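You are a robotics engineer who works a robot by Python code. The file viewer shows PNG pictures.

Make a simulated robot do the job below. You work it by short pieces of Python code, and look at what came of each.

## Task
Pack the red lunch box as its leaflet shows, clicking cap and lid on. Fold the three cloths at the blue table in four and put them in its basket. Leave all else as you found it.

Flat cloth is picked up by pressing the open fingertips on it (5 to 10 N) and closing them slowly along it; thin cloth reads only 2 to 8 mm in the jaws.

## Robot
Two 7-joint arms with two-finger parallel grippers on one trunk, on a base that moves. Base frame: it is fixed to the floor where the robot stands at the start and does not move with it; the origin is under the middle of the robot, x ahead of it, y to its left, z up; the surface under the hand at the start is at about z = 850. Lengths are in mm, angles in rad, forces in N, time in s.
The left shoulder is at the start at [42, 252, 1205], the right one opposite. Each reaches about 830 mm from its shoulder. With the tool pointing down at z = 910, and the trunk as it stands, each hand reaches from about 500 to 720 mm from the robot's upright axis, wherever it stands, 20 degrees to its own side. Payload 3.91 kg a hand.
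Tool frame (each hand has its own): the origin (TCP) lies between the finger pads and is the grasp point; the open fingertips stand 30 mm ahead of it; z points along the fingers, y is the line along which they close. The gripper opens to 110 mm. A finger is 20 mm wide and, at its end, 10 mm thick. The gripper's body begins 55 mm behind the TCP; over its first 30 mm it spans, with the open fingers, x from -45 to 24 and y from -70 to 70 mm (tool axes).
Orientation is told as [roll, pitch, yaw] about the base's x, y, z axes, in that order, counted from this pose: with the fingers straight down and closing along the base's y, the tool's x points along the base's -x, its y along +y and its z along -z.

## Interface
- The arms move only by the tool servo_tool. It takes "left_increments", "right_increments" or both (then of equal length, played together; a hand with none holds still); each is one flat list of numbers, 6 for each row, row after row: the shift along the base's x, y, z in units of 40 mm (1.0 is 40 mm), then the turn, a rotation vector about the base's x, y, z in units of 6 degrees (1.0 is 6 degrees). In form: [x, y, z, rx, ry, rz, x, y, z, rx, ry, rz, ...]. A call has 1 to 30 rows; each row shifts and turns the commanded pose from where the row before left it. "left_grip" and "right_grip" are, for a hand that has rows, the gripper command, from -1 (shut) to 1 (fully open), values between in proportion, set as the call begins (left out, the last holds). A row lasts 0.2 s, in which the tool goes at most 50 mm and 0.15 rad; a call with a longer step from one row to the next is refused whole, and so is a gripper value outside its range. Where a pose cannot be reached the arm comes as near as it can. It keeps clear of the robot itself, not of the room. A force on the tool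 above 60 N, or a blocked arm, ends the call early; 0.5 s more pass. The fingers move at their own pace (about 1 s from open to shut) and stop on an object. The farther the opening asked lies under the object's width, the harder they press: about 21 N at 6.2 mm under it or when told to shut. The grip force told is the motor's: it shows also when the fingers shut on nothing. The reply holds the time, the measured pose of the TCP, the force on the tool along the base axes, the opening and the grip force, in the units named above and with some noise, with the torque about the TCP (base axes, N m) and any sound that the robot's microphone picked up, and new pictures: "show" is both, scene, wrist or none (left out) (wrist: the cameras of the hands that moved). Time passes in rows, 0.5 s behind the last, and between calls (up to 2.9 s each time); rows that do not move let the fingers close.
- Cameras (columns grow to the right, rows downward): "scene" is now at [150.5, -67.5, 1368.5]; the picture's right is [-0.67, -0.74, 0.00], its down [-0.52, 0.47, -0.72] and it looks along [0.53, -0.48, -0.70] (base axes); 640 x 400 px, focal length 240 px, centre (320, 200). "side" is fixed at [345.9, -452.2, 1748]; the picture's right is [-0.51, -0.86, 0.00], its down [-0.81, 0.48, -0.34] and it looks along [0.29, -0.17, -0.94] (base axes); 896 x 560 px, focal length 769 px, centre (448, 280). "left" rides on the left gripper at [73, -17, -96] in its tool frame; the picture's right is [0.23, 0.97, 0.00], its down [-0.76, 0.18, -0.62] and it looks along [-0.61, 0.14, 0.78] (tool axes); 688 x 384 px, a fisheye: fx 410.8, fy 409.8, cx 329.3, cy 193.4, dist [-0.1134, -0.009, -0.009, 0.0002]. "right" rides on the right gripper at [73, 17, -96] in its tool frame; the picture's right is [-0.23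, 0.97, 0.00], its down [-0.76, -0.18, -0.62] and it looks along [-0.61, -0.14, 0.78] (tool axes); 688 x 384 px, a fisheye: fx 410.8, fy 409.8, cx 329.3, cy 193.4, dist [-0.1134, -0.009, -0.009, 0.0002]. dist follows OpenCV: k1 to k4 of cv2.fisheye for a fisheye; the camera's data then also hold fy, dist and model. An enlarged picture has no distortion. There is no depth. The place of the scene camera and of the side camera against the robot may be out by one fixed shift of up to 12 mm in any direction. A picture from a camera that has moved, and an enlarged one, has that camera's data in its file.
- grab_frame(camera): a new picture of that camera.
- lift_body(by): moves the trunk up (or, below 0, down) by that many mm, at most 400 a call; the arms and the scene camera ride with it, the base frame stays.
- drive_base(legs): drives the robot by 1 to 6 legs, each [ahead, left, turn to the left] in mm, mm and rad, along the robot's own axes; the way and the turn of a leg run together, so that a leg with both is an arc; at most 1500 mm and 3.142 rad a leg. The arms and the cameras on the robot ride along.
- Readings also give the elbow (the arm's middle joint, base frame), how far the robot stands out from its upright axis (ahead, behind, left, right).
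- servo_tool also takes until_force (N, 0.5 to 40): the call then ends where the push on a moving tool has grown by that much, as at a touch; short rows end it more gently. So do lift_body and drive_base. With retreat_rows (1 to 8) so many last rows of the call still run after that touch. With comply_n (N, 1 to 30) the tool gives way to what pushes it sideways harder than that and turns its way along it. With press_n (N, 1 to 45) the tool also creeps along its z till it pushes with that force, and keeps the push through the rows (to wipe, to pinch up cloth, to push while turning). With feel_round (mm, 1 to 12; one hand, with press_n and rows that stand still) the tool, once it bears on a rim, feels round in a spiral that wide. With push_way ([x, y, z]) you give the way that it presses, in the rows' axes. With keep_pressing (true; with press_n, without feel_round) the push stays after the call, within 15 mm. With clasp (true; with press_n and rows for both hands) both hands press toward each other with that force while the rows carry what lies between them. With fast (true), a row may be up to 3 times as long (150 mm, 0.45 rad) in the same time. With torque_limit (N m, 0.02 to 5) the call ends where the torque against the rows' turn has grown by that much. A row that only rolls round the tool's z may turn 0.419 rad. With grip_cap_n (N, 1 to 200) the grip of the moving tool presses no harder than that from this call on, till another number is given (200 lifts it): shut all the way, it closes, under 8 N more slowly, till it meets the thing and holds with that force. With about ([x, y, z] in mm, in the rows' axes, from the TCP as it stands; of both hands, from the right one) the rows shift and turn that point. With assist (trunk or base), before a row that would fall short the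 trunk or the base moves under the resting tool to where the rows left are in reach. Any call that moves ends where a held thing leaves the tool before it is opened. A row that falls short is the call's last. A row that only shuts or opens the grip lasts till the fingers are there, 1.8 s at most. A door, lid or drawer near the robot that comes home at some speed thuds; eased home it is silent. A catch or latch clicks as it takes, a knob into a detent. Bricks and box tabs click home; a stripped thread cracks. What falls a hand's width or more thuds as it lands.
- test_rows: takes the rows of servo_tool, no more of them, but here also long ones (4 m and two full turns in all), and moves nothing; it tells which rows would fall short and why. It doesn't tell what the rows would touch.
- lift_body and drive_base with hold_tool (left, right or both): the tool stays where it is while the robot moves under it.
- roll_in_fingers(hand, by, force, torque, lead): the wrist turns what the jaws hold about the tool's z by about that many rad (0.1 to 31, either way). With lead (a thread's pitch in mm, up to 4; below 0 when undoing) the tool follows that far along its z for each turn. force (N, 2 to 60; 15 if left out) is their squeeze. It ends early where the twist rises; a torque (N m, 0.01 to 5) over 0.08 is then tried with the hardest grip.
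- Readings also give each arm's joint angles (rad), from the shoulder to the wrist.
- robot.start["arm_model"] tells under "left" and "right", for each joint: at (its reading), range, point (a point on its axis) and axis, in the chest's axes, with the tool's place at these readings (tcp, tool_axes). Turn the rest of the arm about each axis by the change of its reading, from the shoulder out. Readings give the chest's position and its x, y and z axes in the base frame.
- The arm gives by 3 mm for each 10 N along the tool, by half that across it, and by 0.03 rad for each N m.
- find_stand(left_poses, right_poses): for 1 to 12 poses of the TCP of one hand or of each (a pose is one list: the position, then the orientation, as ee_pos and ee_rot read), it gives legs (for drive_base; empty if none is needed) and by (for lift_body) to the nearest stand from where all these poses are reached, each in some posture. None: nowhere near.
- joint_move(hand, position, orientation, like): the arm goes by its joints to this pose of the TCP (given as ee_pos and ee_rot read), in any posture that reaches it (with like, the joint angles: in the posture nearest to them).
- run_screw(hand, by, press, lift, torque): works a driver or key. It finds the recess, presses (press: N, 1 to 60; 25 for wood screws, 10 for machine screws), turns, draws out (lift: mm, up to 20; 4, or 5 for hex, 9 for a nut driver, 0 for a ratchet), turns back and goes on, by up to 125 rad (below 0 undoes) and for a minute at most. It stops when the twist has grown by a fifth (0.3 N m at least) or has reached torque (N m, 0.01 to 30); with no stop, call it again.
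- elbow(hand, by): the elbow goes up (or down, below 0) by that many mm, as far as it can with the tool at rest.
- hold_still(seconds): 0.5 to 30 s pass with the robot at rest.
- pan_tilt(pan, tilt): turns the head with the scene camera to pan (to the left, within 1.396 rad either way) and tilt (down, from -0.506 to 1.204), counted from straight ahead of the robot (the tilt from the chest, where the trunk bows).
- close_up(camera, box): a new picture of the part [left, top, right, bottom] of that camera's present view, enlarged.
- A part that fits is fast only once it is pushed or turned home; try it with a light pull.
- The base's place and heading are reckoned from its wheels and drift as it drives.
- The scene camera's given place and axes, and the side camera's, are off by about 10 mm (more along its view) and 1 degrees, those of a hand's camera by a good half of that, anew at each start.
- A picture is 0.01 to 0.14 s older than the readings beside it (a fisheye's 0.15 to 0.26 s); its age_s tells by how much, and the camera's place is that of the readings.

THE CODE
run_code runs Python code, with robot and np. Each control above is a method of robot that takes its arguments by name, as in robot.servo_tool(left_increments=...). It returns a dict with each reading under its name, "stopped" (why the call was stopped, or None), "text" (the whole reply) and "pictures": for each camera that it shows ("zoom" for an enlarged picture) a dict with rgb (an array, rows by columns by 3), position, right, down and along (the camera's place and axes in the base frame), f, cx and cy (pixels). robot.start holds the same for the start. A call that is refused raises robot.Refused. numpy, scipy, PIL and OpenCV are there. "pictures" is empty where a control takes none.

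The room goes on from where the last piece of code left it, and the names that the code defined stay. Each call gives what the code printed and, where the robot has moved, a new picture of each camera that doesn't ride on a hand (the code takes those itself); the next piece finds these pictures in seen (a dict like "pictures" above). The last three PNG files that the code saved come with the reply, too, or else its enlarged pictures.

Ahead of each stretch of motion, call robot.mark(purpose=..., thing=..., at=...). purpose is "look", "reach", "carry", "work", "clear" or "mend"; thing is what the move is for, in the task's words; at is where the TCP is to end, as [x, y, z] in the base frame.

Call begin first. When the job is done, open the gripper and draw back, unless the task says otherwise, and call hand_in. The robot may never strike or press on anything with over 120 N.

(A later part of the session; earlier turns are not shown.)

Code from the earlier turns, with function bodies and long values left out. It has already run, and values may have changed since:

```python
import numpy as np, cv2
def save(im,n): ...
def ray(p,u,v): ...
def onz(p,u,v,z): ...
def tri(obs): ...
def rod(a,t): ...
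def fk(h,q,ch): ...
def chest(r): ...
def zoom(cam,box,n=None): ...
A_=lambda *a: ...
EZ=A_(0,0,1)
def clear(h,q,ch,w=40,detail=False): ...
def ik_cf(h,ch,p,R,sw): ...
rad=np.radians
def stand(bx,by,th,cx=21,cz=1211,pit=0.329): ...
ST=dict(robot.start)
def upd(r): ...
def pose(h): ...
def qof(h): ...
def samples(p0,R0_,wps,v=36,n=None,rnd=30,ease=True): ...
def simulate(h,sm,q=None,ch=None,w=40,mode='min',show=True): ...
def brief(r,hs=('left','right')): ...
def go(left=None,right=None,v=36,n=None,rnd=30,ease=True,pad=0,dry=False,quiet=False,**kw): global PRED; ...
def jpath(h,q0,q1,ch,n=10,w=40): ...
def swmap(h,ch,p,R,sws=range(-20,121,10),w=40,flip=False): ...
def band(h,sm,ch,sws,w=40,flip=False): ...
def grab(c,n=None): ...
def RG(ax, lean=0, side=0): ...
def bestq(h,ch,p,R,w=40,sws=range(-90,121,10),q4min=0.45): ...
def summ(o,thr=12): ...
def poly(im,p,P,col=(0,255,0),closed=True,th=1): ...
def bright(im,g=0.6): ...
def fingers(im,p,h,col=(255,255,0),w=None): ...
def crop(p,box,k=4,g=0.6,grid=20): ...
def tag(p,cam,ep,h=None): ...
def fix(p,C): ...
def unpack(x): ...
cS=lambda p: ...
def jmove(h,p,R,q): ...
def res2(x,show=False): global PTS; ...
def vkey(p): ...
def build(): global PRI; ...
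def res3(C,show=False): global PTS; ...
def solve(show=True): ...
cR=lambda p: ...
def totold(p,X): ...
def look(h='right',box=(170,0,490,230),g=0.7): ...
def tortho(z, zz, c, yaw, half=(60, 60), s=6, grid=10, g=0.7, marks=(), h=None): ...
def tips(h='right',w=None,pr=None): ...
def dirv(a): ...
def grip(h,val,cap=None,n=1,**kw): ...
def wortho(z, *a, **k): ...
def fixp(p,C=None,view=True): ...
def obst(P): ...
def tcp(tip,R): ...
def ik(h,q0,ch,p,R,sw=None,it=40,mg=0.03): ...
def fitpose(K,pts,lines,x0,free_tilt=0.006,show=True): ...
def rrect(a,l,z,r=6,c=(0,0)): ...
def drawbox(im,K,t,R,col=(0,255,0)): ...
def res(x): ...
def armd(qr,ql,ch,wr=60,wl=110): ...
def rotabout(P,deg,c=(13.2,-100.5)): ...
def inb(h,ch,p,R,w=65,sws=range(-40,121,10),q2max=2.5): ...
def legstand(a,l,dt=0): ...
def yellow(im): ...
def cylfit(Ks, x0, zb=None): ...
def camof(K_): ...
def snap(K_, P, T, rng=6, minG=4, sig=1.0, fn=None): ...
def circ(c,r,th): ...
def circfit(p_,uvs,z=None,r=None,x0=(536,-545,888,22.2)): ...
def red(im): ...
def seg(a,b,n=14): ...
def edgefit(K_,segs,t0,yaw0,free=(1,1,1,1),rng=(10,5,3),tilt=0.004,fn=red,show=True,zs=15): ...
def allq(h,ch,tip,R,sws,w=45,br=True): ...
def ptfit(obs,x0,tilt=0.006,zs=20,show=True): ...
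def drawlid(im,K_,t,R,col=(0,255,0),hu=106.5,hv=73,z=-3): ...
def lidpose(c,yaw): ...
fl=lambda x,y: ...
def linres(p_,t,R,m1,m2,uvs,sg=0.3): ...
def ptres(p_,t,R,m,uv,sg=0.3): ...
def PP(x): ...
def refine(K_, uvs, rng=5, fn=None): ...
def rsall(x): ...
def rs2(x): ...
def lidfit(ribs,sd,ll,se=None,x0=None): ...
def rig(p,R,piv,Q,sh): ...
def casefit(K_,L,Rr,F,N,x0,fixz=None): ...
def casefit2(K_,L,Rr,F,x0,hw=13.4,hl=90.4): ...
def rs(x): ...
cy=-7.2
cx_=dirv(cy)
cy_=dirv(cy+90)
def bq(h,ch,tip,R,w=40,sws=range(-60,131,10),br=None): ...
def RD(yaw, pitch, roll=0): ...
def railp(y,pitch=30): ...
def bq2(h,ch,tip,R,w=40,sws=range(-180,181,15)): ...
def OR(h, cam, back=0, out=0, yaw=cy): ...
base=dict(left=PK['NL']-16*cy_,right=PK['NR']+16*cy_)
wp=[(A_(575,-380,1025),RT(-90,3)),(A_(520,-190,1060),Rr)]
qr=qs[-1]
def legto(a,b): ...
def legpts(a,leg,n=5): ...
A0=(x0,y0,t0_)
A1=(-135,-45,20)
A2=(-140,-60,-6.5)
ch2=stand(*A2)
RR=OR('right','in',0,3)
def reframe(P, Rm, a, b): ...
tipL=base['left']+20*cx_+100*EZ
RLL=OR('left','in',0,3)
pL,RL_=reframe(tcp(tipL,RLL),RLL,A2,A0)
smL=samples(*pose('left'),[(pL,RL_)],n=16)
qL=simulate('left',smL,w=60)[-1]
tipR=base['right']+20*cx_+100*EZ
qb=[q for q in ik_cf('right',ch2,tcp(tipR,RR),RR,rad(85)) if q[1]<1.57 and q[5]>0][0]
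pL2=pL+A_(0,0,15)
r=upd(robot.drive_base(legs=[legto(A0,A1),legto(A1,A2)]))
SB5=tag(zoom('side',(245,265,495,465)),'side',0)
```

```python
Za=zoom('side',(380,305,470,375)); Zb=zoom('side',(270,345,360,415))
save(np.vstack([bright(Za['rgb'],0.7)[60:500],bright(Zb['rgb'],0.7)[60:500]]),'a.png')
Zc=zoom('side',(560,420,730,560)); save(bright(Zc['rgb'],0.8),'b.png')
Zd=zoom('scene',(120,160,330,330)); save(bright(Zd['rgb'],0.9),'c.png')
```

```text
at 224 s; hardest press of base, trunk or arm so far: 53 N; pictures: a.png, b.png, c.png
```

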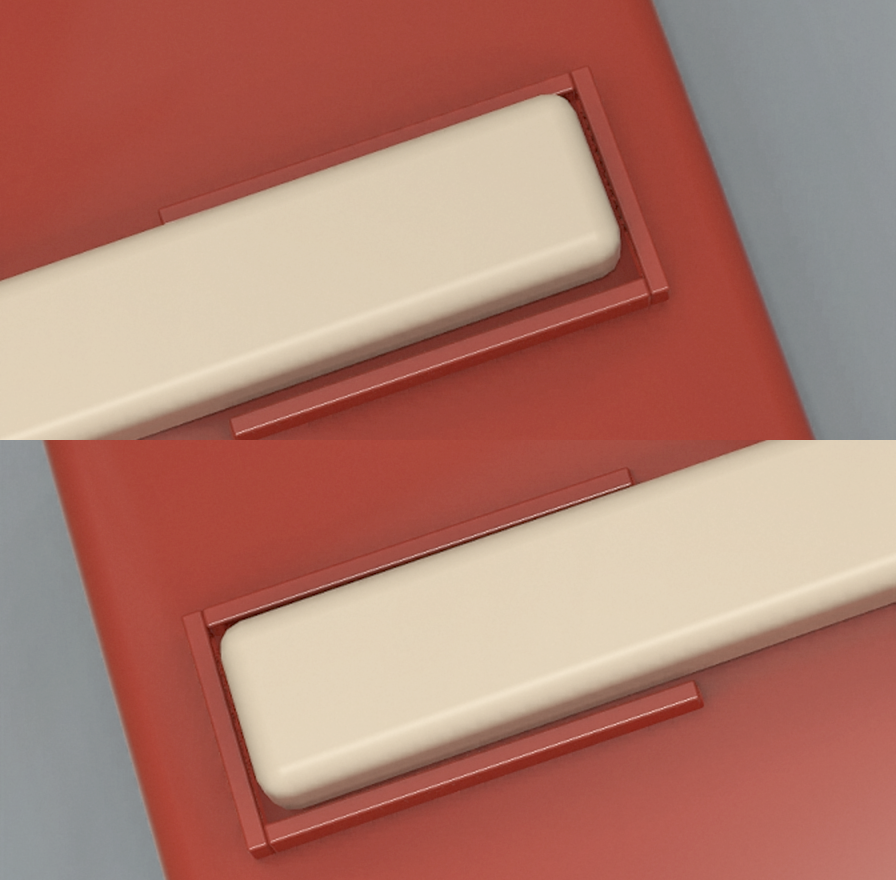

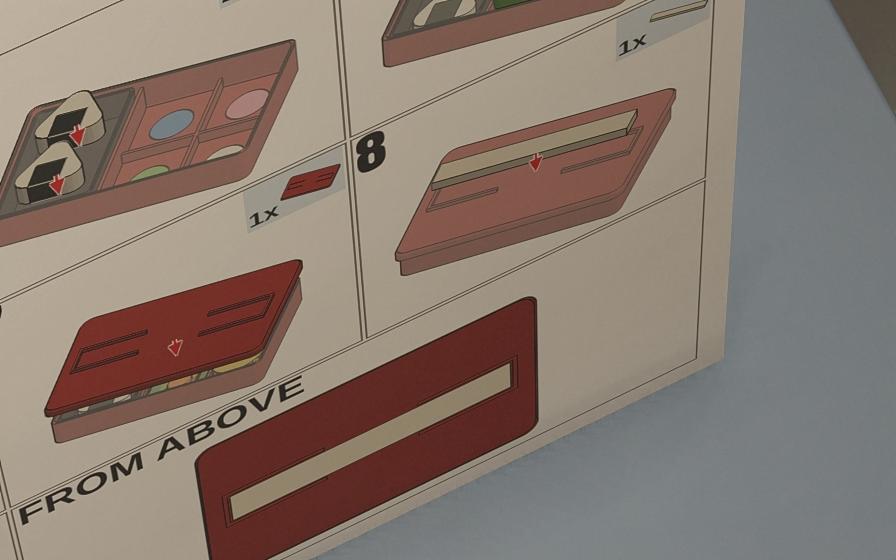

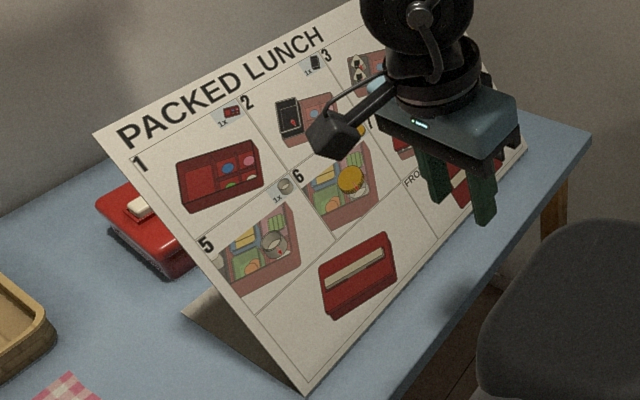

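```python
ch2=chest(ST); tipR=base['right']+20*cx_+115*EZ
qb=[q for q in ik_cf('right',ch2,tcp(tipR,RR),RR,rad(90)) if q[1]<1.57 and q[5]>0][0]
jpath('right',qof('right'),qb,ch2,n=5); print([round(armd(qof('right')+(qb-qof('right'))*t,qof('left'),ch2,40,40)) for t in np.linspace(0,1,8)])
robot.mark(purpose='look',thing='pink checked cloth',at=[float(x) for x in pose('right')[0]])
r=upd(robot.pan_tilt(pan=0.0,tilt=0.5)); SCb=tag(r['pictures']['scene'],'scene',0); save(bright(SCb['rgb'],0.9),'a.png')
robot.mark(purpose='reach',thing='pink checked cloth',at=[285.,-207.,885.])
r=jmove('right',tcp(tipR,RR),RR,qb)
HL_=look('left',(60,0,600,260)); HR_=look('right',(60,0,600,260)); save(np.hstack([bright(HL_['rgb'],0.8),bright(HR_['rgb'],0.8)]),'b.png')
```

```text
0.0 [ 179. -458. 1060.] tilt 5 sw 48 {}
0.2 [ 159. -526. 1047.] tilt 7 sw 66 {}
0.4 [ 170. -503.  995.] tilt 19 sw 84 {}
0.6 [ 217. -407.  964.] tilt 27 sw 98 {}
0.8 [ 257. -290.  973.] tilt 22 sw 102 {'leaf': 58}
1.0 [ 279. -207. 1000.] tilt 3 sw 90 {}
[297, 377, 380, 380, 331, 236, 131, 41]
Traceback (most recent call last):
  File "code181", line 7, in <module>
    r=jmove('right',tcp(tipR,RR),RR,qb)
  File "code39", line 3, in jmove
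    r=upd(robot.joint_move(hand=h,position=[float(x) for x in p],orientation=[float(x) for x in rpyof(R)],like=[float(x) for x in q])); brief(r,(h,)); print('  asked q',np.round(q,2)); return r
          ~~~~~~~~~~~~~~~~^^^^^^^^^^^^^^^^^^^^^^^^^^^^^^^^^^^^^^^^^^^^^^^^^^^^^^^^^^^^^^^^^^^^^^^^^^^^^^^^^^^^^^^^^^^^^^^^^^^^^^^^^^^
Refused: it found no way there; nothing moved
at 225 s; hardest press of base, trunk or arm so far: 53 N; pictures: scene, side, a.png
```

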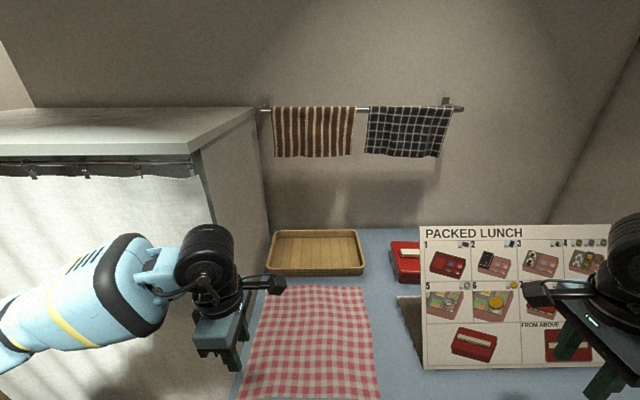

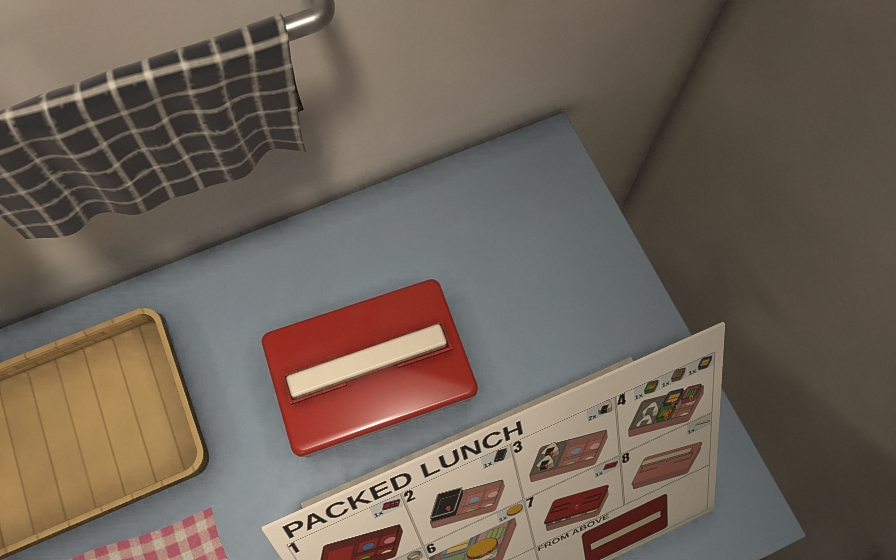

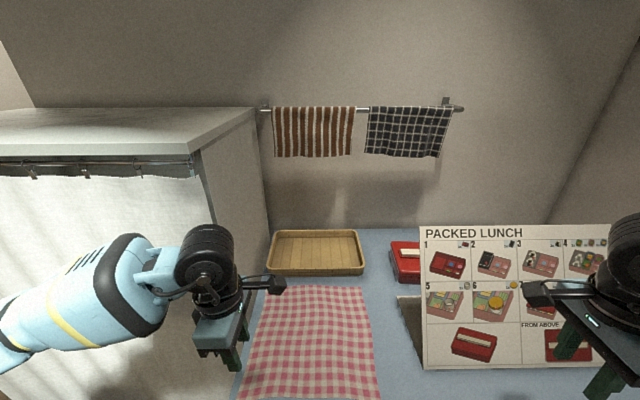

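```python
pR=A_(262,-268,1005)
qb=[q for q in ik_cf('right',ch2,pR,RR,rad(90)) if q[1]<1.57 and q[5]>0][0]
jpath('right',qof('right'),qb,ch2,n=5)
r=jmove('right',pR,RR,qb)
HL_=look('left',(60,0,600,260)); HR_=look('right',(60,0,600,260)); save(np.hstack([bright(HL_['rgb'],0.8),bright(HR_['rgb'],0.8)]),'b.png')
```

```text
0.0 [ 178. -457. 1059.] tilt 5 sw 48 {}
0.2 [ 153. -524. 1053.] tilt 5 sw 64 {}
0.4 [ 156. -510. 1008.] tilt 16 sw 81 {}
0.6 [ 194. -433.  977.] tilt 23 sw 94 {}
0.8 [ 234. -337.  981.] tilt 20 sw 99 {}
1.0 [ 262. -268. 1005.] tilt 3 sw 90 {}
t 229.9 stopped: None
  right [262.4, -267.7, 1005.2] [  0.1   2.7 -97.1] w 40.2 gf 0.1 F [0.1, 0.3, -0.2] T [-0.04, 0.01, -0.01] sw 92 [ 1.85  0.74 -1.54  2.01 -1.6   1.54 -0.29] {}
  * hardest press of base, trunk or arm so far : 53 N
  * stops so far : 2
  asked q [ 1.88  0.74 -1.58  2.01 -1.58  1.51 -0.29]
at 230 s; hardest press of base, trunk or arm so far: 53 N; pictures: scene, side, b.png
```

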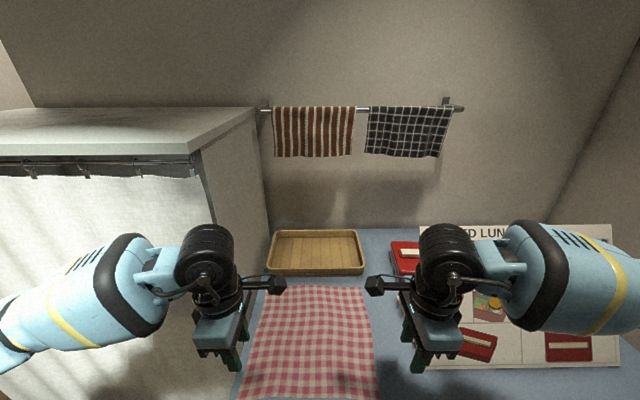

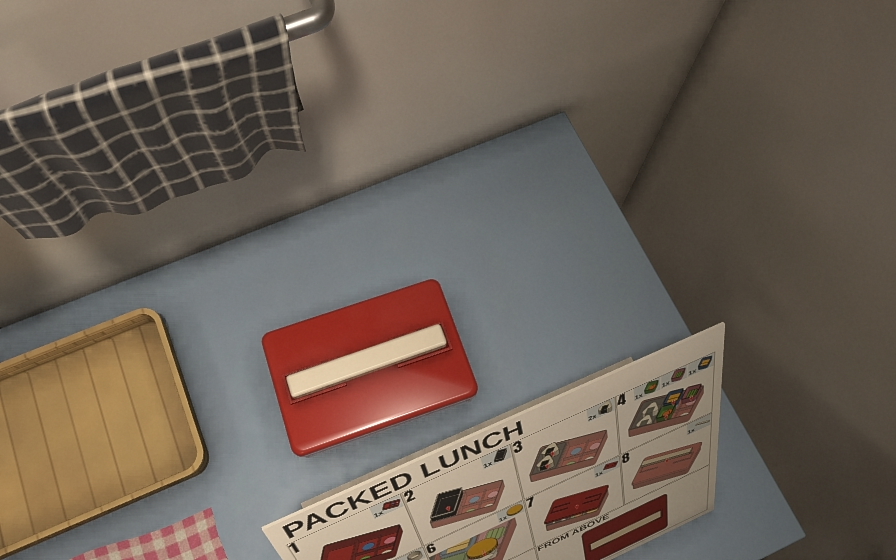

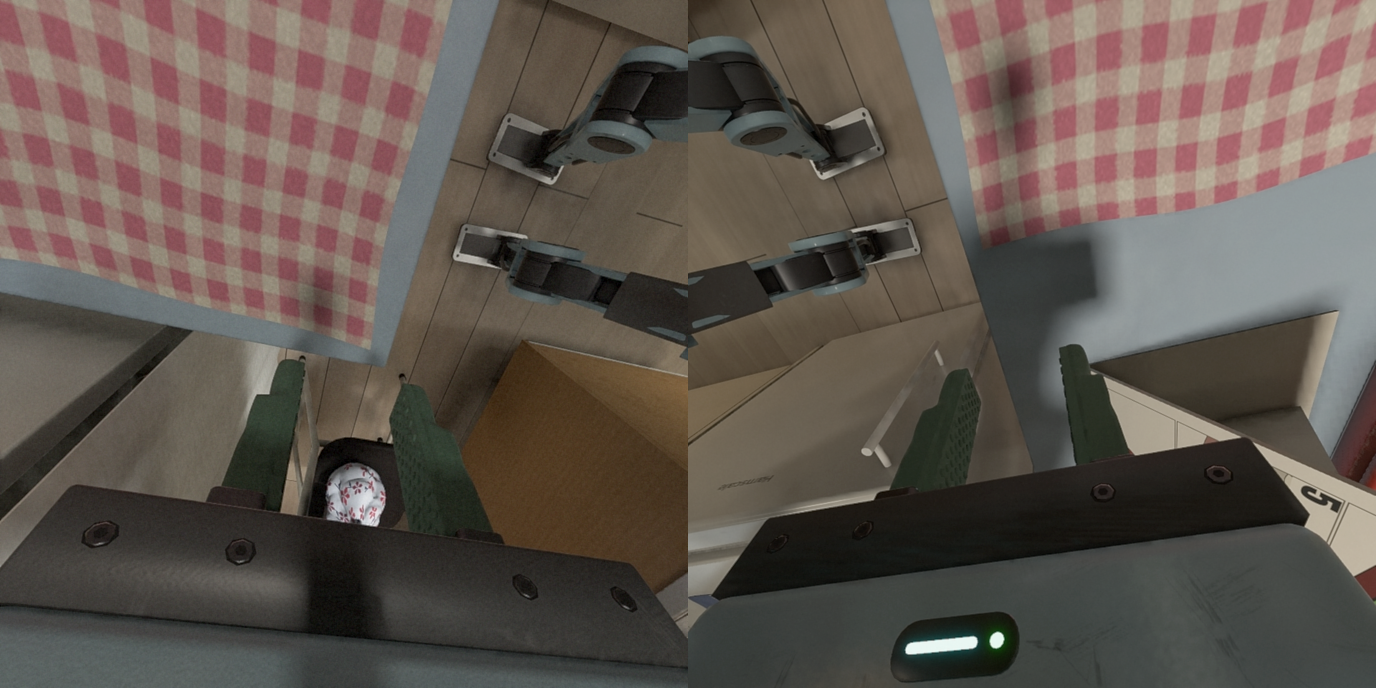

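```python
pl2=camof(HL_); pr2=camof(HR_)
print('brown box floor corner',onz(pl2,527,342,0).round(),onz(pl2,462,470,0).round(),onz(pl2,688,372,0).round())
print('feet',[onz(pl2,*uv,0).round()[:2] for uv in[(487,160),(556,185),(510,113),(453,260),(463,224)]],[onz(pr2,*uv,0).round()[:2] for uv in[(885-688,152),(920-688,253)]])
print('fridge floor',[onz(pr2,*uv,0).round()[:2] for uv in[(980-688,302),(830-688,340),(0,388)]])
print('NL',onz(pl2,372,349,855).round(),'table corner',onz(pl2,386,366,855).round(),'left-cam near edge',[onz(pl2,*uv,855).round()[:2] for uv in[(383,250),(415,130),(447,0)]],'left edge',[onz(pl2,*uv,855).round()[:2] for uv in[(200,305),(0,258)]])
print('NR',onz(pr2,990-688,248,855).round(),'near edge',[onz(pr2,*uv,855).round()[:2] for uv in[(965-688,150),(930-688,0)]],'right edge',[onz(pr2,*uv,855).round()[:2] for uv in[(1180-688,208),(688,152)]],'table edge',[onz(pr2,*uv,855).round()[:2] for uv in[(885-688,0),(1030-688,460)]],'leafc',onz(pr2,1338-688,311,857).round())
tl_=base['left']+28*cx_; tr_=base['right']+28*cx_
go(left=[(tcp(tl_,RLL),RLL)],right=[(tcp(tr_+40*EZ,RR),RR),(tcp(tr_,RR),RR)],dry=True)
```

```text
brown box floor corner [-369.  309.    0.] [-331.  900.    0.] [-999.  357.    0.]
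feet [array([ -61., -143.]), array([-262., -112.]), array([ -84., -234.]), array([-42.,  91.]), array([-43.,  -1.])] [array([-42.,  -1.]), array([ -81., -233.])]
fridge floor [array([  25., -422.]), array([-517., -356.]), array([-1159.,  -319.])]
NL [276.  59. 855.] table corner [263.  71. 855.] left-cam near edge [array([280.,  -9.]), array([272., -68.]), array([ 268., -114.])] left edge [array([402.,  39.]), array([527.,  22.])]
NR [ 253. -224.  855.] near edge [array([ 261., -172.]), array([ 271., -115.])] right edge [array([ 377., -246.]), array([ 487., -258.])] table edge [array([ 250., -107.]), array([ 212., -413.])] leafc [ 479. -352.  857.]
left
0 [304.  33. 988.] ok sw 105 [ 1.57  0.65 -1.26  1.97 -1.76  1.72 -0.32] {'cab': 72}
1 [306.  33. 963.] ok sw 105 [ 1.54  0.65 -1.29  1.95 -1.8   1.68 -0.34] {'cab': 70}
2 [308.  33. 938.] ok sw 104 [ 1.5   0.65 -1.31  1.92 -1.85  1.63 -0.36] {'cab': 68}
3 [310.  32. 912.] ok sw 104 [ 1.46  0.64 -1.34  1.89 -1.89  1.59 -0.38] {'cab': 65}
4 [312.  32. 894.] ok sw 104 [ 1.44  0.64 -1.36  1.86 -1.92  1.56 -0.4 ] {'cab': 64}
5 [313.  32. 885.] ok sw 103 [ 1.42  0.63 -1.37  1.85 -1.94  1.54 -0.41] {'cab': 63}
right
0 [ 266. -259.  993.] ok sw 91 [ 1.83  0.71 -1.55  1.99 -1.62  1.52 -0.28] {}
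1 [ 274. -241.  969.] ok sw 91 [ 1.79  0.65 -1.58  1.94 -1.67  1.48 -0.27] {'leaf': 73}
2 [ 281. -223.  945.] ok sw 91 [ 1.75  0.59 -1.61  1.89 -1.71  1.45 -0.25] {'leaf': 71}
3 [ 286. -211.  918.] ok sw 91 [ 1.71  0.54 -1.63  1.84 -1.75  1.41 -0.25] {'leaf': 70}
4 [ 288. -208.  896.] ok sw 91 [ 1.68  0.53 -1.65  1.8  -1.79  1.38 -0.26] {'leaf': 66}
5 [ 288. -208.  885.] ok sw 91 [ 1.66  0.52 -1.66  1.79 -1.81  1.36 -0.26] {'leaf': 64}
every row is in reach
at 230 s; hardest press of base, trunk or arm so far: 53 N; pictures: scene, side
```

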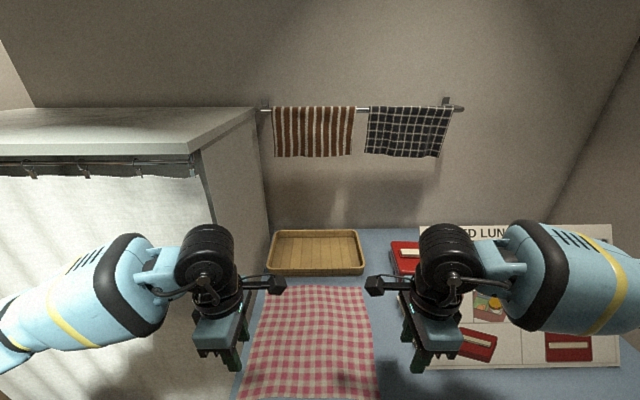

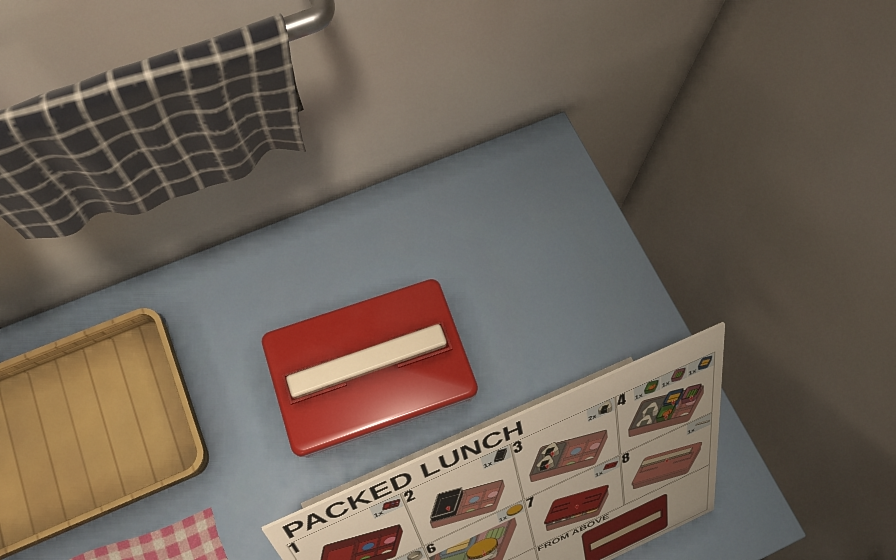

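```python
tl_=A_(310,39,855); tr_=A_(287.5,-211,855)
RLL=OR('left','in',0,1.5); RR=OR('right','in',0,1.5)
r=go(left=[(tcp(tl_+40*EZ,RLL),RLL),(tcp(tl_+9*EZ,RLL),RLL)],right=[(tcp(tr_+45*EZ,RR),RR),(tcp(tr_+9*EZ,RR),RR)],pad=1)
HL_=look('left',(120,0,540,260)); HR_=look('right',(120,0,540,260))
save(np.hstack([tortho(HL_,855,tl_,cy,half=(60,60),s=5,marks=tips('left')),tortho(HR_,855,tr_,cy,half=(60,60),s=5,marks=tips('right'))]),'a.png')
save(np.hstack([bright(HL_['rgb'],0.8),bright(HR_['rgb'],0.8)]),'b.png')
```

```text
t 231.6 stopped: None
  left [310.1, 39.6, 893.9] [ 0.   1.6 82.6] w 40.2 gf 0.0 F [0.1, -0.2, -0.1] T [0.02, 0.01, 0.0] sw 104 [ 1.44  0.65 -1.36  1.88 -1.93  1.58 -0.4 ] {'cab': 66}
  right [286.6, -212.1, 893.4] [  0.    2.  -97.1] w 40.2 gf 0.0 F [0.0, 0.2, -0.1] T [-0.02, 0.01, 0.0] sw 92 [ 1.67  0.53 -1.65  1.8  -1.8   1.4  -0.26] {'leaf': 64}
  * left joints allow a turn about the tool's z of : [2.618, -3.665]
  * right joints allow a turn about the tool's z of : [3.316, -2.793]
  * hardest press of base, trunk or arm so far : 53 N
  * stops so far : 2
at 232 s; hardest press of base, trunk or arm so far: 53 N; pictures: scene, side, a.png, b.png
```

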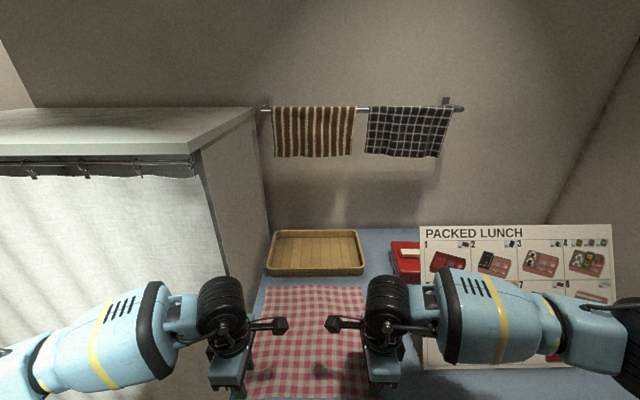

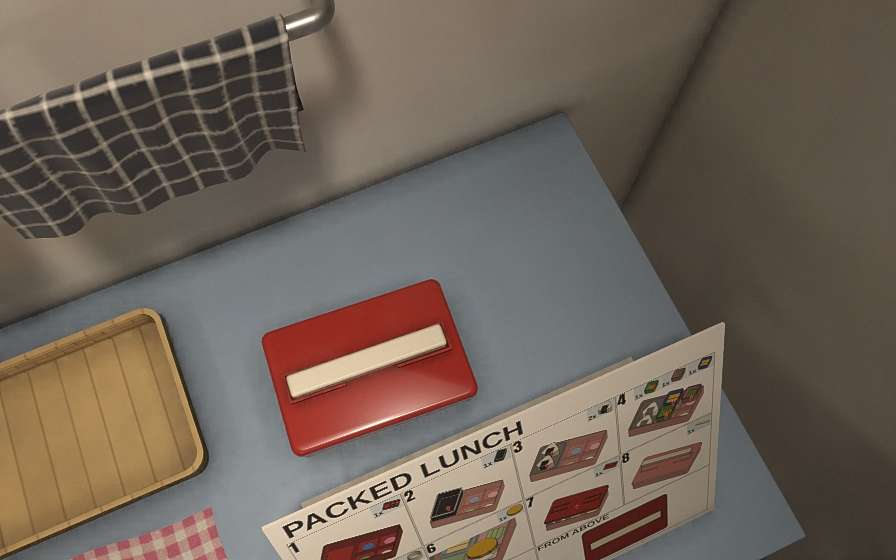

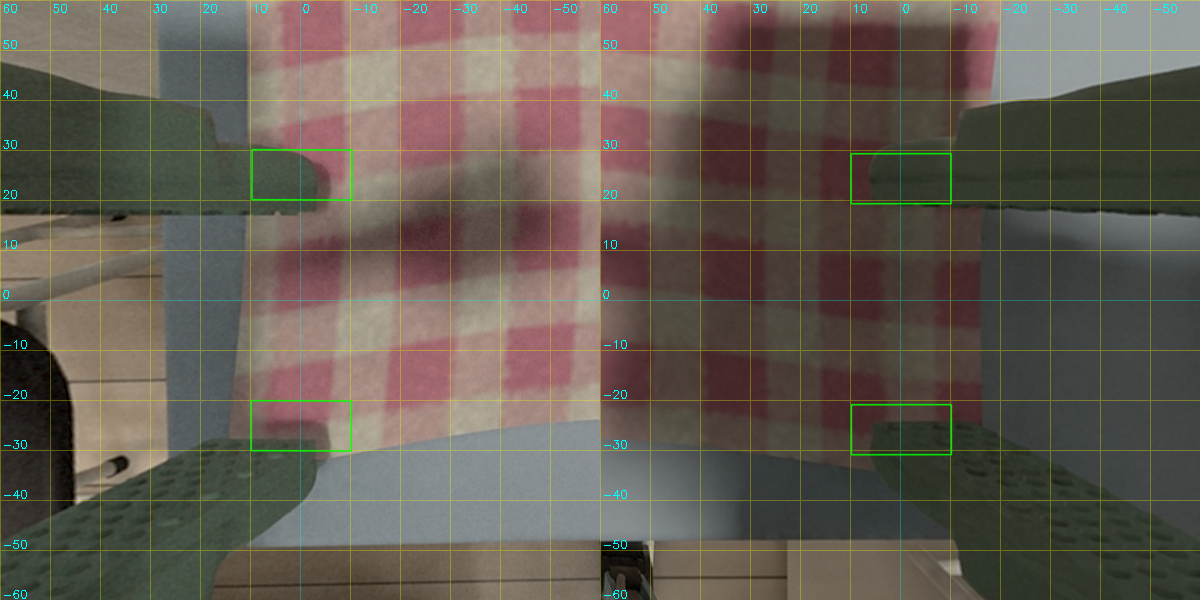

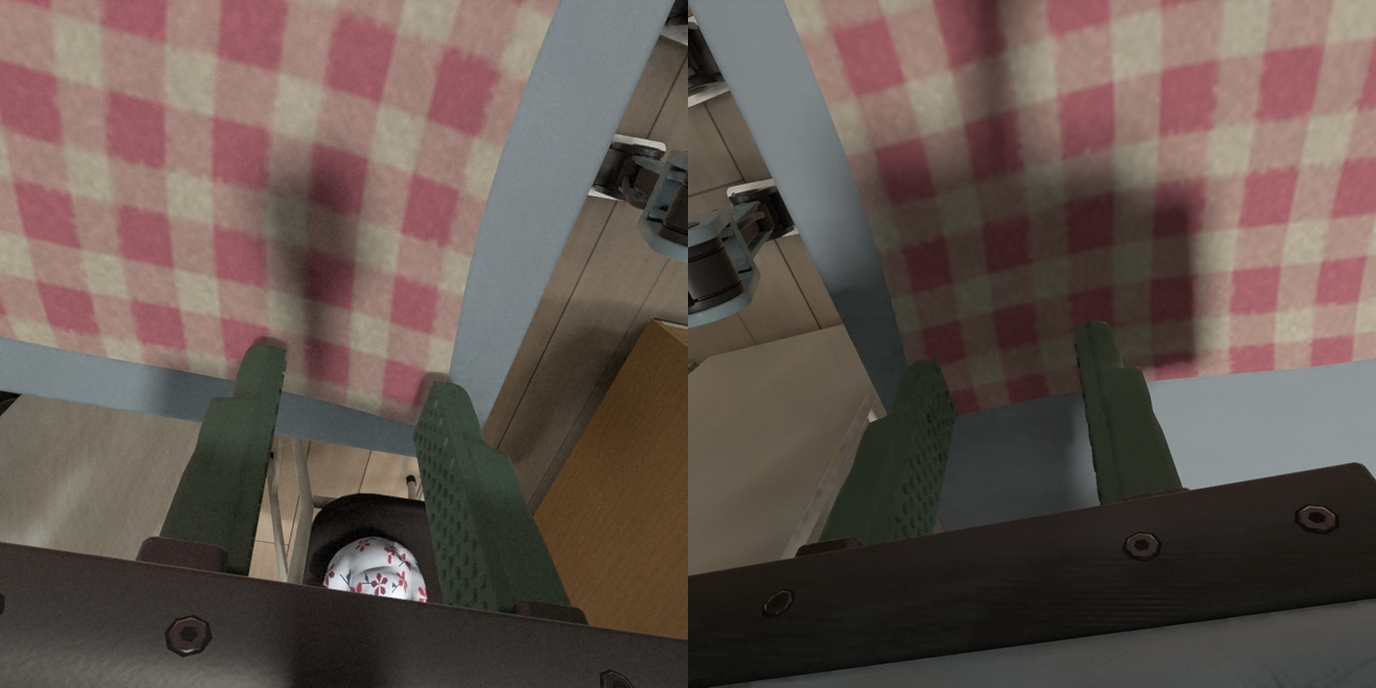

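```python
robot.mark(purpose='work',thing='pink checked cloth',at=[float(x) for x in tcp(tr_,RR)])
Z6=[0.]*6
dl=list(-2*cy_/40)+[0,0,0]
r=upd(robot.servo_tool(left_increments=[float(x) for x in dl]+Z6*4,right_increments=Z6*5,press_n=7)); brief(r)
r=upd(robot.servo_tool(left_increments=Z6*9,right_increments=Z6*9,press_n=7,left_grip=-1,right_grip=-1,grip_cap_n=7.5)); brief(r)
HL_=look('left',(200,0,480,230)); HR_=look('right',(200,0,480,230))
save(np.hstack([bright(HL_['rgb'],0.8),bright(HR_['rgb'],0.8)]),'b.png')
```

```text
t 232.9 stopped: None
  left [309.2, 37.3, 882.7] [-0.1  1.6 82.6] w 40.0 gf 0.0 F [-1.1, 0.4, 7.9] T [0.15, 0.01, 0.01] sw 104 [ 1.42  0.64 -1.37  1.86 -1.95  1.56 -0.4 ] {'cab': 66}
  right [287.1, -212.3, 885.7] [  0.1   2.  -97.1] w 40.2 gf 0.0 F [0.2, -0.9, 8.8] T [-0.15, 0.07, 0.0] sw 91 [ 1.65  0.52 -1.66  1.79 -1.82  1.39 -0.27] {'leaf': 62}
  * left_mean force : [0.19, -0.42, 1.25]
  * right_mean force : [-0.1, -0.19, 3.4]
  * left joints allow a turn about the tool's z of : [2.618, -3.665]
  * right joints allow a turn about the tool's z of : [3.316, -2.793]
  * hardest press of base, trunk or arm so far : 53 N
  * stops so far : 2
t 237.7 stopped: None
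  left [309.2, 37.0, 882.9] [-0.3  1.6 82.7] w 2.3 gf 8.0 F [0.2, -1.2, 6.0] T [0.06, 0.08, -0.01] sw 104 [ 1.42  0.64 -1.37  1.87 -1.96  1.56 -0.4 ] {'cab': 67}
  right [286.5, -211.3, 885.6] [  0.2   2.2 -97.2] w 1.8 gf 9.1 F [0.0, 1.0, 6.2] T [-0.04, 0.01, -0.01] sw 92 [ 1.65  0.52 -1.65  1.8  -1.82  1.39 -0.26] {'leaf': 63}
  * left_mean force : [0.32, -1.05, 6.97]
  * right_mean force : [-0.09, 1.11, 6.98]
  * left joints allow a turn about the tool's z of : [2.618, -3.665]
  * right joints allow a turn about the tool's z of : [3.316, -2.793]
  * hardest press of base, trunk or arm so far : 53 N
  * stops so far : 2
at 238 s; hardest press of base, trunk or arm so far: 53 N; pictures: scene, side, b.png
```

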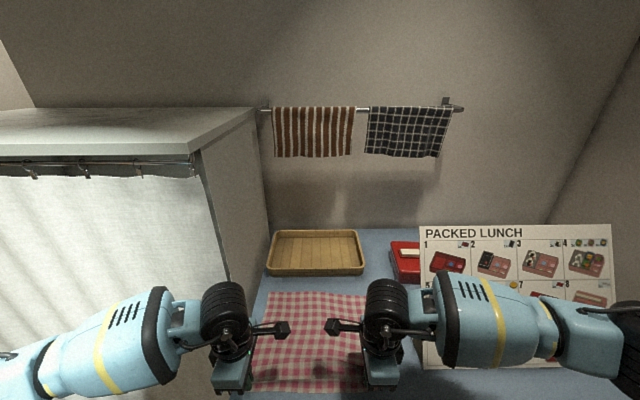

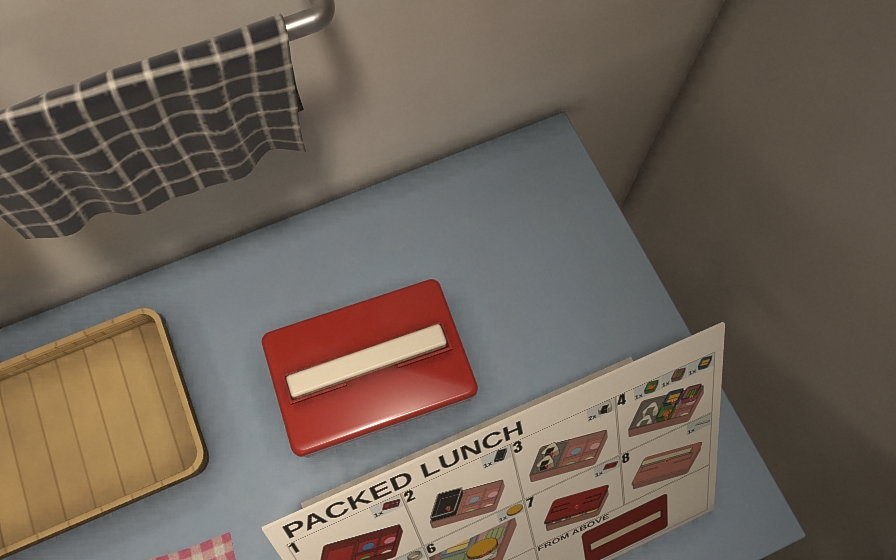

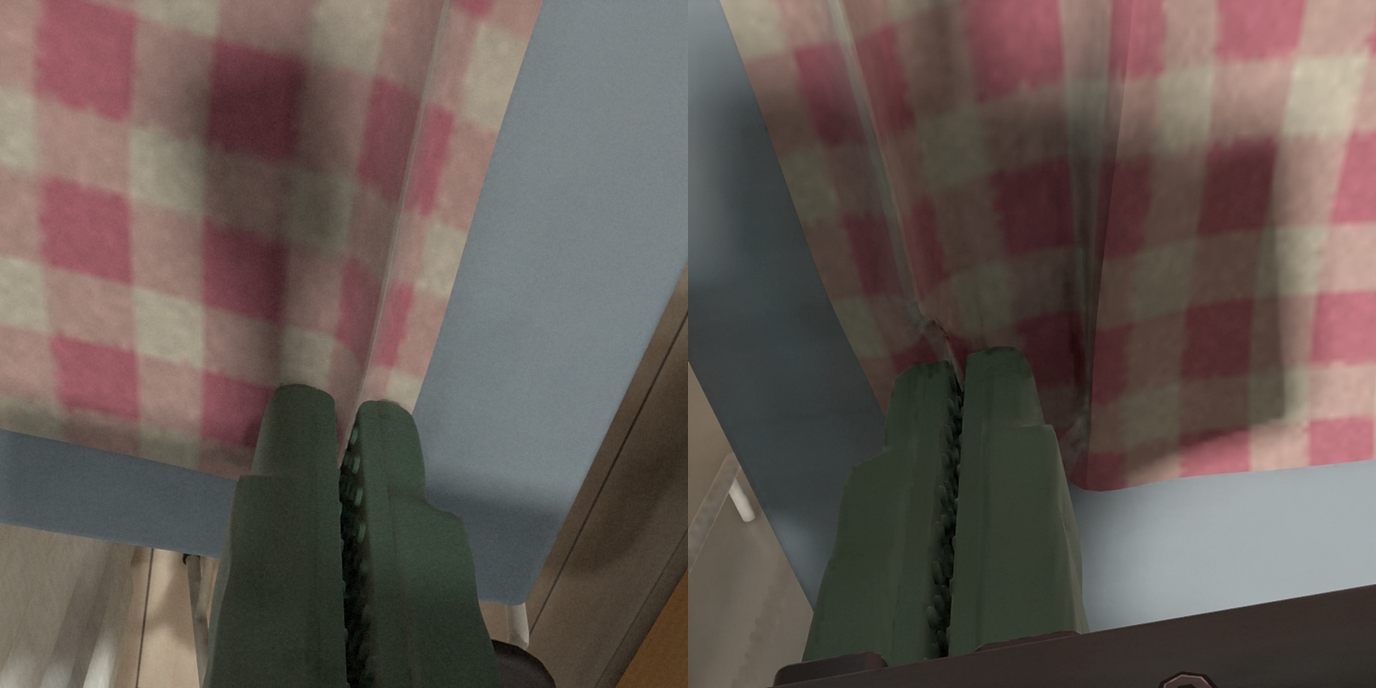

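```python
def tipof(h): p,R=pose(h); return p+30*R[:,2]
P0={h:tipof(h) for h in('left','right')}; print(P0)
def two(keys,P0=P0,out=1.5,yaw=cy):
    # keys: (s, lateral, z, back)
    W={}
    for h in('left','right'):
        W[h]=[]
        for s_,l_,z_,bk in keys:
            R=OR(h,'in',bk,out,yaw); W[h].append((tcp(P0[h]+s_*dirv(yaw)+l_*dirv(yaw+90)+z_*EZ,R),R))
    return W
K1_=[(4,0,25,0),(40,-15,130,10),(-15,-30,272,22)]
K2_=[(125,-30,128,25),(50,-30,80,12),(0,-30,14,0)]
W=two(K1_+K2_)
SM=go(**W,v=45,rnd=25,dry=True)
```

```text
{'left': array([309.24173453,  36.14785211, 852.91213408]), 'right': array([ 286.76512802, -210.15444718,  855.62305193])}
left
0 [313.  36. 905.] ok sw 104 [ 1.45  0.64 -1.35  1.88 -1.92  1.6  -0.39] {'cab': 63}
1 [324.  29. 947.] ok sw 104 [ 1.52  0.63 -1.31  1.91 -1.9   1.65 -0.37] {'cab': 58}
2 [336.  22. 990.] ok sw 105 [ 1.59  0.61 -1.28  1.92 -1.89  1.69 -0.35] {'cab': 54}
3 [ 334.   17. 1031.] ok sw 105 [ 1.66  0.6  -1.24  1.97 -1.87  1.74 -0.3 ] {'cab': 63}
4 [ 316.   15. 1072.] ok sw 105 [ 1.72  0.6  -1.2   2.06 -1.84  1.8  -0.22] {}
5 [ 297.   13. 1113.] ok sw 105 [ 1.79  0.59 -1.16  2.13 -1.79  1.86 -0.15] {}
6 [ 286.   10. 1143.] ok sw 105 [ 1.85  0.57 -1.12  2.17 -1.76  1.9  -0.1 ] {}
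7 [ 310.    7. 1120.] ok sw 105 [ 1.8   0.58 -1.17  2.12 -1.86  1.85 -0.16] {}
8 [ 341.    3. 1088.] ok sw 104 [ 1.75  0.58 -1.22  2.05 -1.97  1.77 -0.24] {'cab': 77}
9 [ 3.720e+02 -1.000e+00  1.056e+03] ok sw 104 [ 1.7   0.57 -1.26  1.95 -2.05  1.68 -0.31] {'cab': 52}
10 [ 402.   -5. 1024.] ok sw 104 [ 1.66  0.55 -1.3   1.84 -2.13  1.59 -0.38] {'cab': 33}
11 [398.  -5. 995.] ok sw 104 [ 1.62  0.54 -1.32  1.81 -2.12  1.57 -0.39] {'cab': 32}
12 [362.   0. 970.] ok sw 104 [ 1.57  0.56 -1.32  1.86 -2.04  1.61 -0.35] {'cab': 48}
13 [333.   4. 938.] ok sw 105 [ 1.52  0.56 -1.34  1.87 -1.99  1.62 -0.34] {'cab': 63}
14 [314.   6. 910.] ok sw 105 [ 1.47  0.56 -1.36  1.86 -1.96  1.61 -0.34] {'cab': 73}
15 [306.   7. 897.] ok sw 105 [ 1.45  0.56 -1.37  1.85 -1.94  1.6  -0.34] {'cab': 77}
right
0 [ 291. -212.  907.] ok sw 91 [ 1.69  0.53 -1.63  1.81 -1.79  1.42 -0.26] {'leaf': 67}
1 [ 301. -219.  950.] ok sw 91 [ 1.76  0.55 -1.6   1.84 -1.77  1.47 -0.25] {'leaf': 72}
2 [ 313. -226.  992.] ok sw 91 [ 1.83  0.57 -1.56  1.87 -1.76  1.5  -0.25] {'leaf': 79}
3 [ 311. -231. 1034.] ok sw 91 [ 1.9   0.6  -1.52  1.94 -1.75  1.54 -0.23] {}
4 [ 293. -233. 1075.] ok sw 91 [ 1.97  0.63 -1.48  2.04 -1.72  1.59 -0.16] {}
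5 [ 275. -235. 1115.] ok sw 91 [ 2.04  0.66 -1.43  2.12 -1.68  1.64 -0.11] {}
6 [ 264. -238. 1145.] ok sw 91 [ 2.1   0.67 -1.4   2.16 -1.65  1.68 -0.09] {}
7 [ 288. -241. 1123.] ok sw 91 [ 2.05  0.67 -1.44  2.12 -1.74  1.63 -0.13] {}
8 [ 318. -245. 1091.] ok sw 91 [ 1.99  0.66 -1.49  2.04 -1.84  1.56 -0.19] {}
9 [ 349. -249. 1059.] ok sw 90 [ 1.93  0.64 -1.53  1.95 -1.92  1.49 -0.25] {}
10 [ 379. -253. 1026.] ok sw 90 [ 1.88  0.61 -1.56  1.84 -1.99  1.41 -0.3 ] {'leaf': 54}
11 [ 375. -252.  998.] ok sw 90 [ 1.84  0.6  -1.58  1.81 -1.98  1.39 -0.31] {'leaf': 43}
12 [ 339. -248.  973.] ok sw 90 [ 1.8   0.61 -1.59  1.86 -1.9   1.42 -0.29] {'leaf': 49}
13 [ 310. -244.  940.] ok sw 91 [ 1.74  0.61 -1.61  1.87 -1.85  1.42 -0.28] {'leaf': 48}
14 [ 292. -242.  913.] ok sw 91 [ 1.7   0.61 -1.63  1.85 -1.81  1.42 -0.29] {'leaf': 44}
15 [ 283. -241.  900.] ok sw 91 [ 1.67  0.61 -1.64  1.84 -1.8   1.41 -0.3 ] {'leaf': 42}
every row is in reach
at 238 s; hardest press of base, trunk or arm so far: 53 N; pictures: scene, side
```

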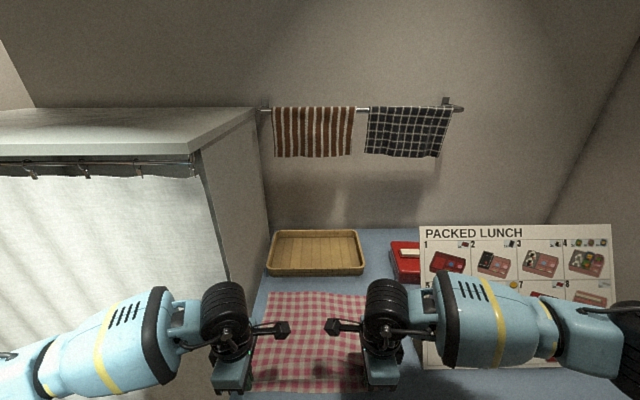

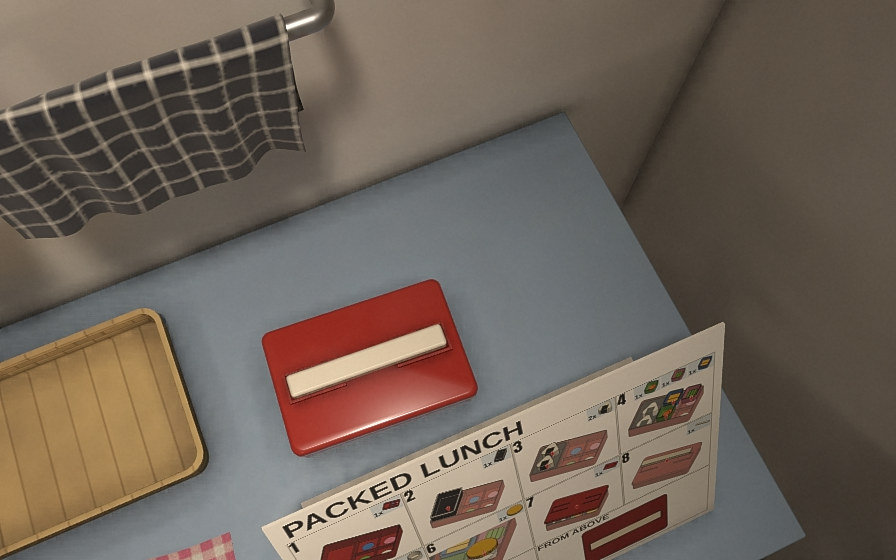

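```python
robot.mark(purpose='look',thing='pink checked cloth',at=[float(x) for x in pose('right')[0]])
r=upd(robot.pan_tilt(pan=0.0,tilt=0.8))
W=two(K1_)
robot.mark(purpose='work',thing='pink checked cloth',at=[float(x) for x in W['right'][-1][0]])
r=go(**W,v=32,rnd=25,pad=2,grip_cap_n=200,left_grip=-1,right_grip=-1)
HL_=look('left',(60,0,600,260)); HR_=look('right',(60,0,600,260)); save(np.hstack([bright(HL_['rgb'],0.8),bright(HR_['rgb'],0.8)]),'b.png')
SCc=tag(zoom('scene',(180,100,460,400)),'scene',0); save(bright(SCc['rgb'],0.9),'a.png')
```

```text
t 241.6 stopped: None
  left [279.7, 10.2, 1149.2] [-21.9   1.4  82.5] w 2.3 gf 7.8 F [0.1, -1.8, -0.5] T [0.03, 0.02, 0.0] sw 95 [ 2.03  0.62 -1.3   2.19 -1.67  1.76 -0.05] {}
  right [256.3, -238.3, 1152.1] [ 21.7   1.3 -96.9] w 1.6 gf 21.1 F [0.0, 1.9, 0.1] T [-0.03, 0.01, -0.03] sw 91 [ 2.11  0.68 -1.38  2.18 -1.63  1.7  -0.07] {}
  * left_mean force : [-0.06, -1.69, -0.47]
  * right_mean force : [-0.19, 1.85, 0.3]
  * left joints allow a turn about the tool's z of : [2.967, -2.967]
  * right joints allow a turn about the tool's z of : [2.967, -2.793]
  * hardest press of base, trunk or arm so far : 53 N
  * stops so far : 2
at 242 s; hardest press of base, trunk or arm so far: 53 N; pictures: scene, side, b.png, a.png
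```

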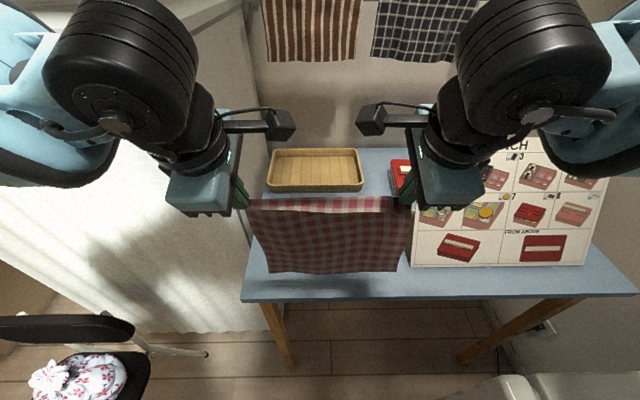

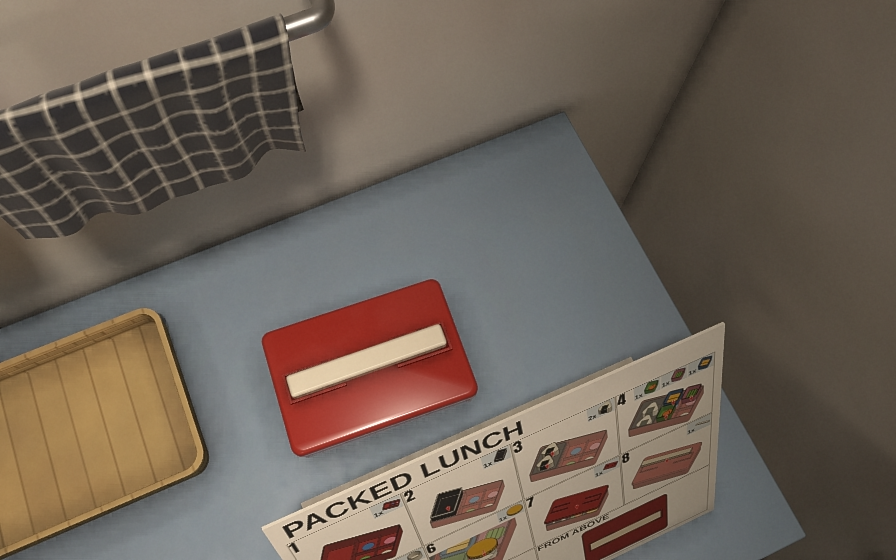

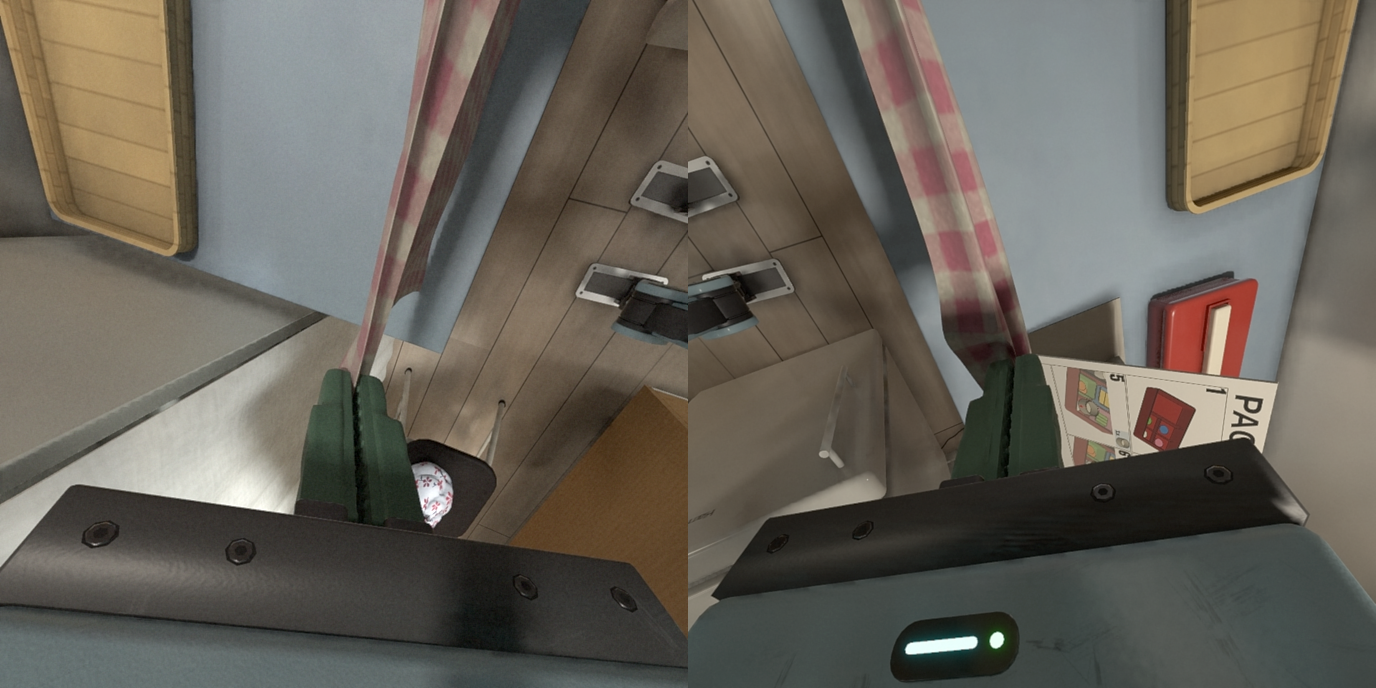

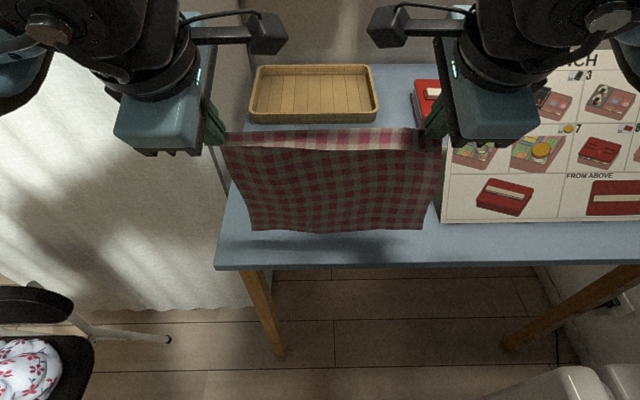

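```python
def onplane(p_,uv,P,n):
    d=ray(p_,*uv); o=np.array(p_['position']); return o+d*((P-o)@n)/(d@n)
sc_=camof(SCc); tl=tipof('left'); tr=tipof('right'); print(tl.round(),tr.round())
print('scene tips',onplane(sc_,(222,138),tl,cx_).round(),onplane(sc_,(425,133),tr,cx_).round())
print('bottom',onplane(sc_,(252,231),tl,cx_).round(),onplane(sc_,(422,229),tl,cx_).round())
print('table corner (scene)',onz(sc_,215,264,854).round(),'edge',onz(sc_,600,261,854).round())
print('tri L',tri([(sc_,252,231),(camof(HL_),421,291)]))
```

```text
[ 291.    8. 1121.] [ 267. -239. 1124.]
scene tips [ 291.   12. 1129.] [ 270. -221. 1132.]
bottom [291.  10. 911.] [ 257. -263.  922.]
table corner (scene) [268.  79. 854.] edge [ 198. -572.  854.]
tri L (array([296.5,   7.3, 899.5]), array([4.3, 4.3]))
at 242 s; hardest press of base, trunk or arm so far: 53 N; pictures: none, as the robot has not moved
```

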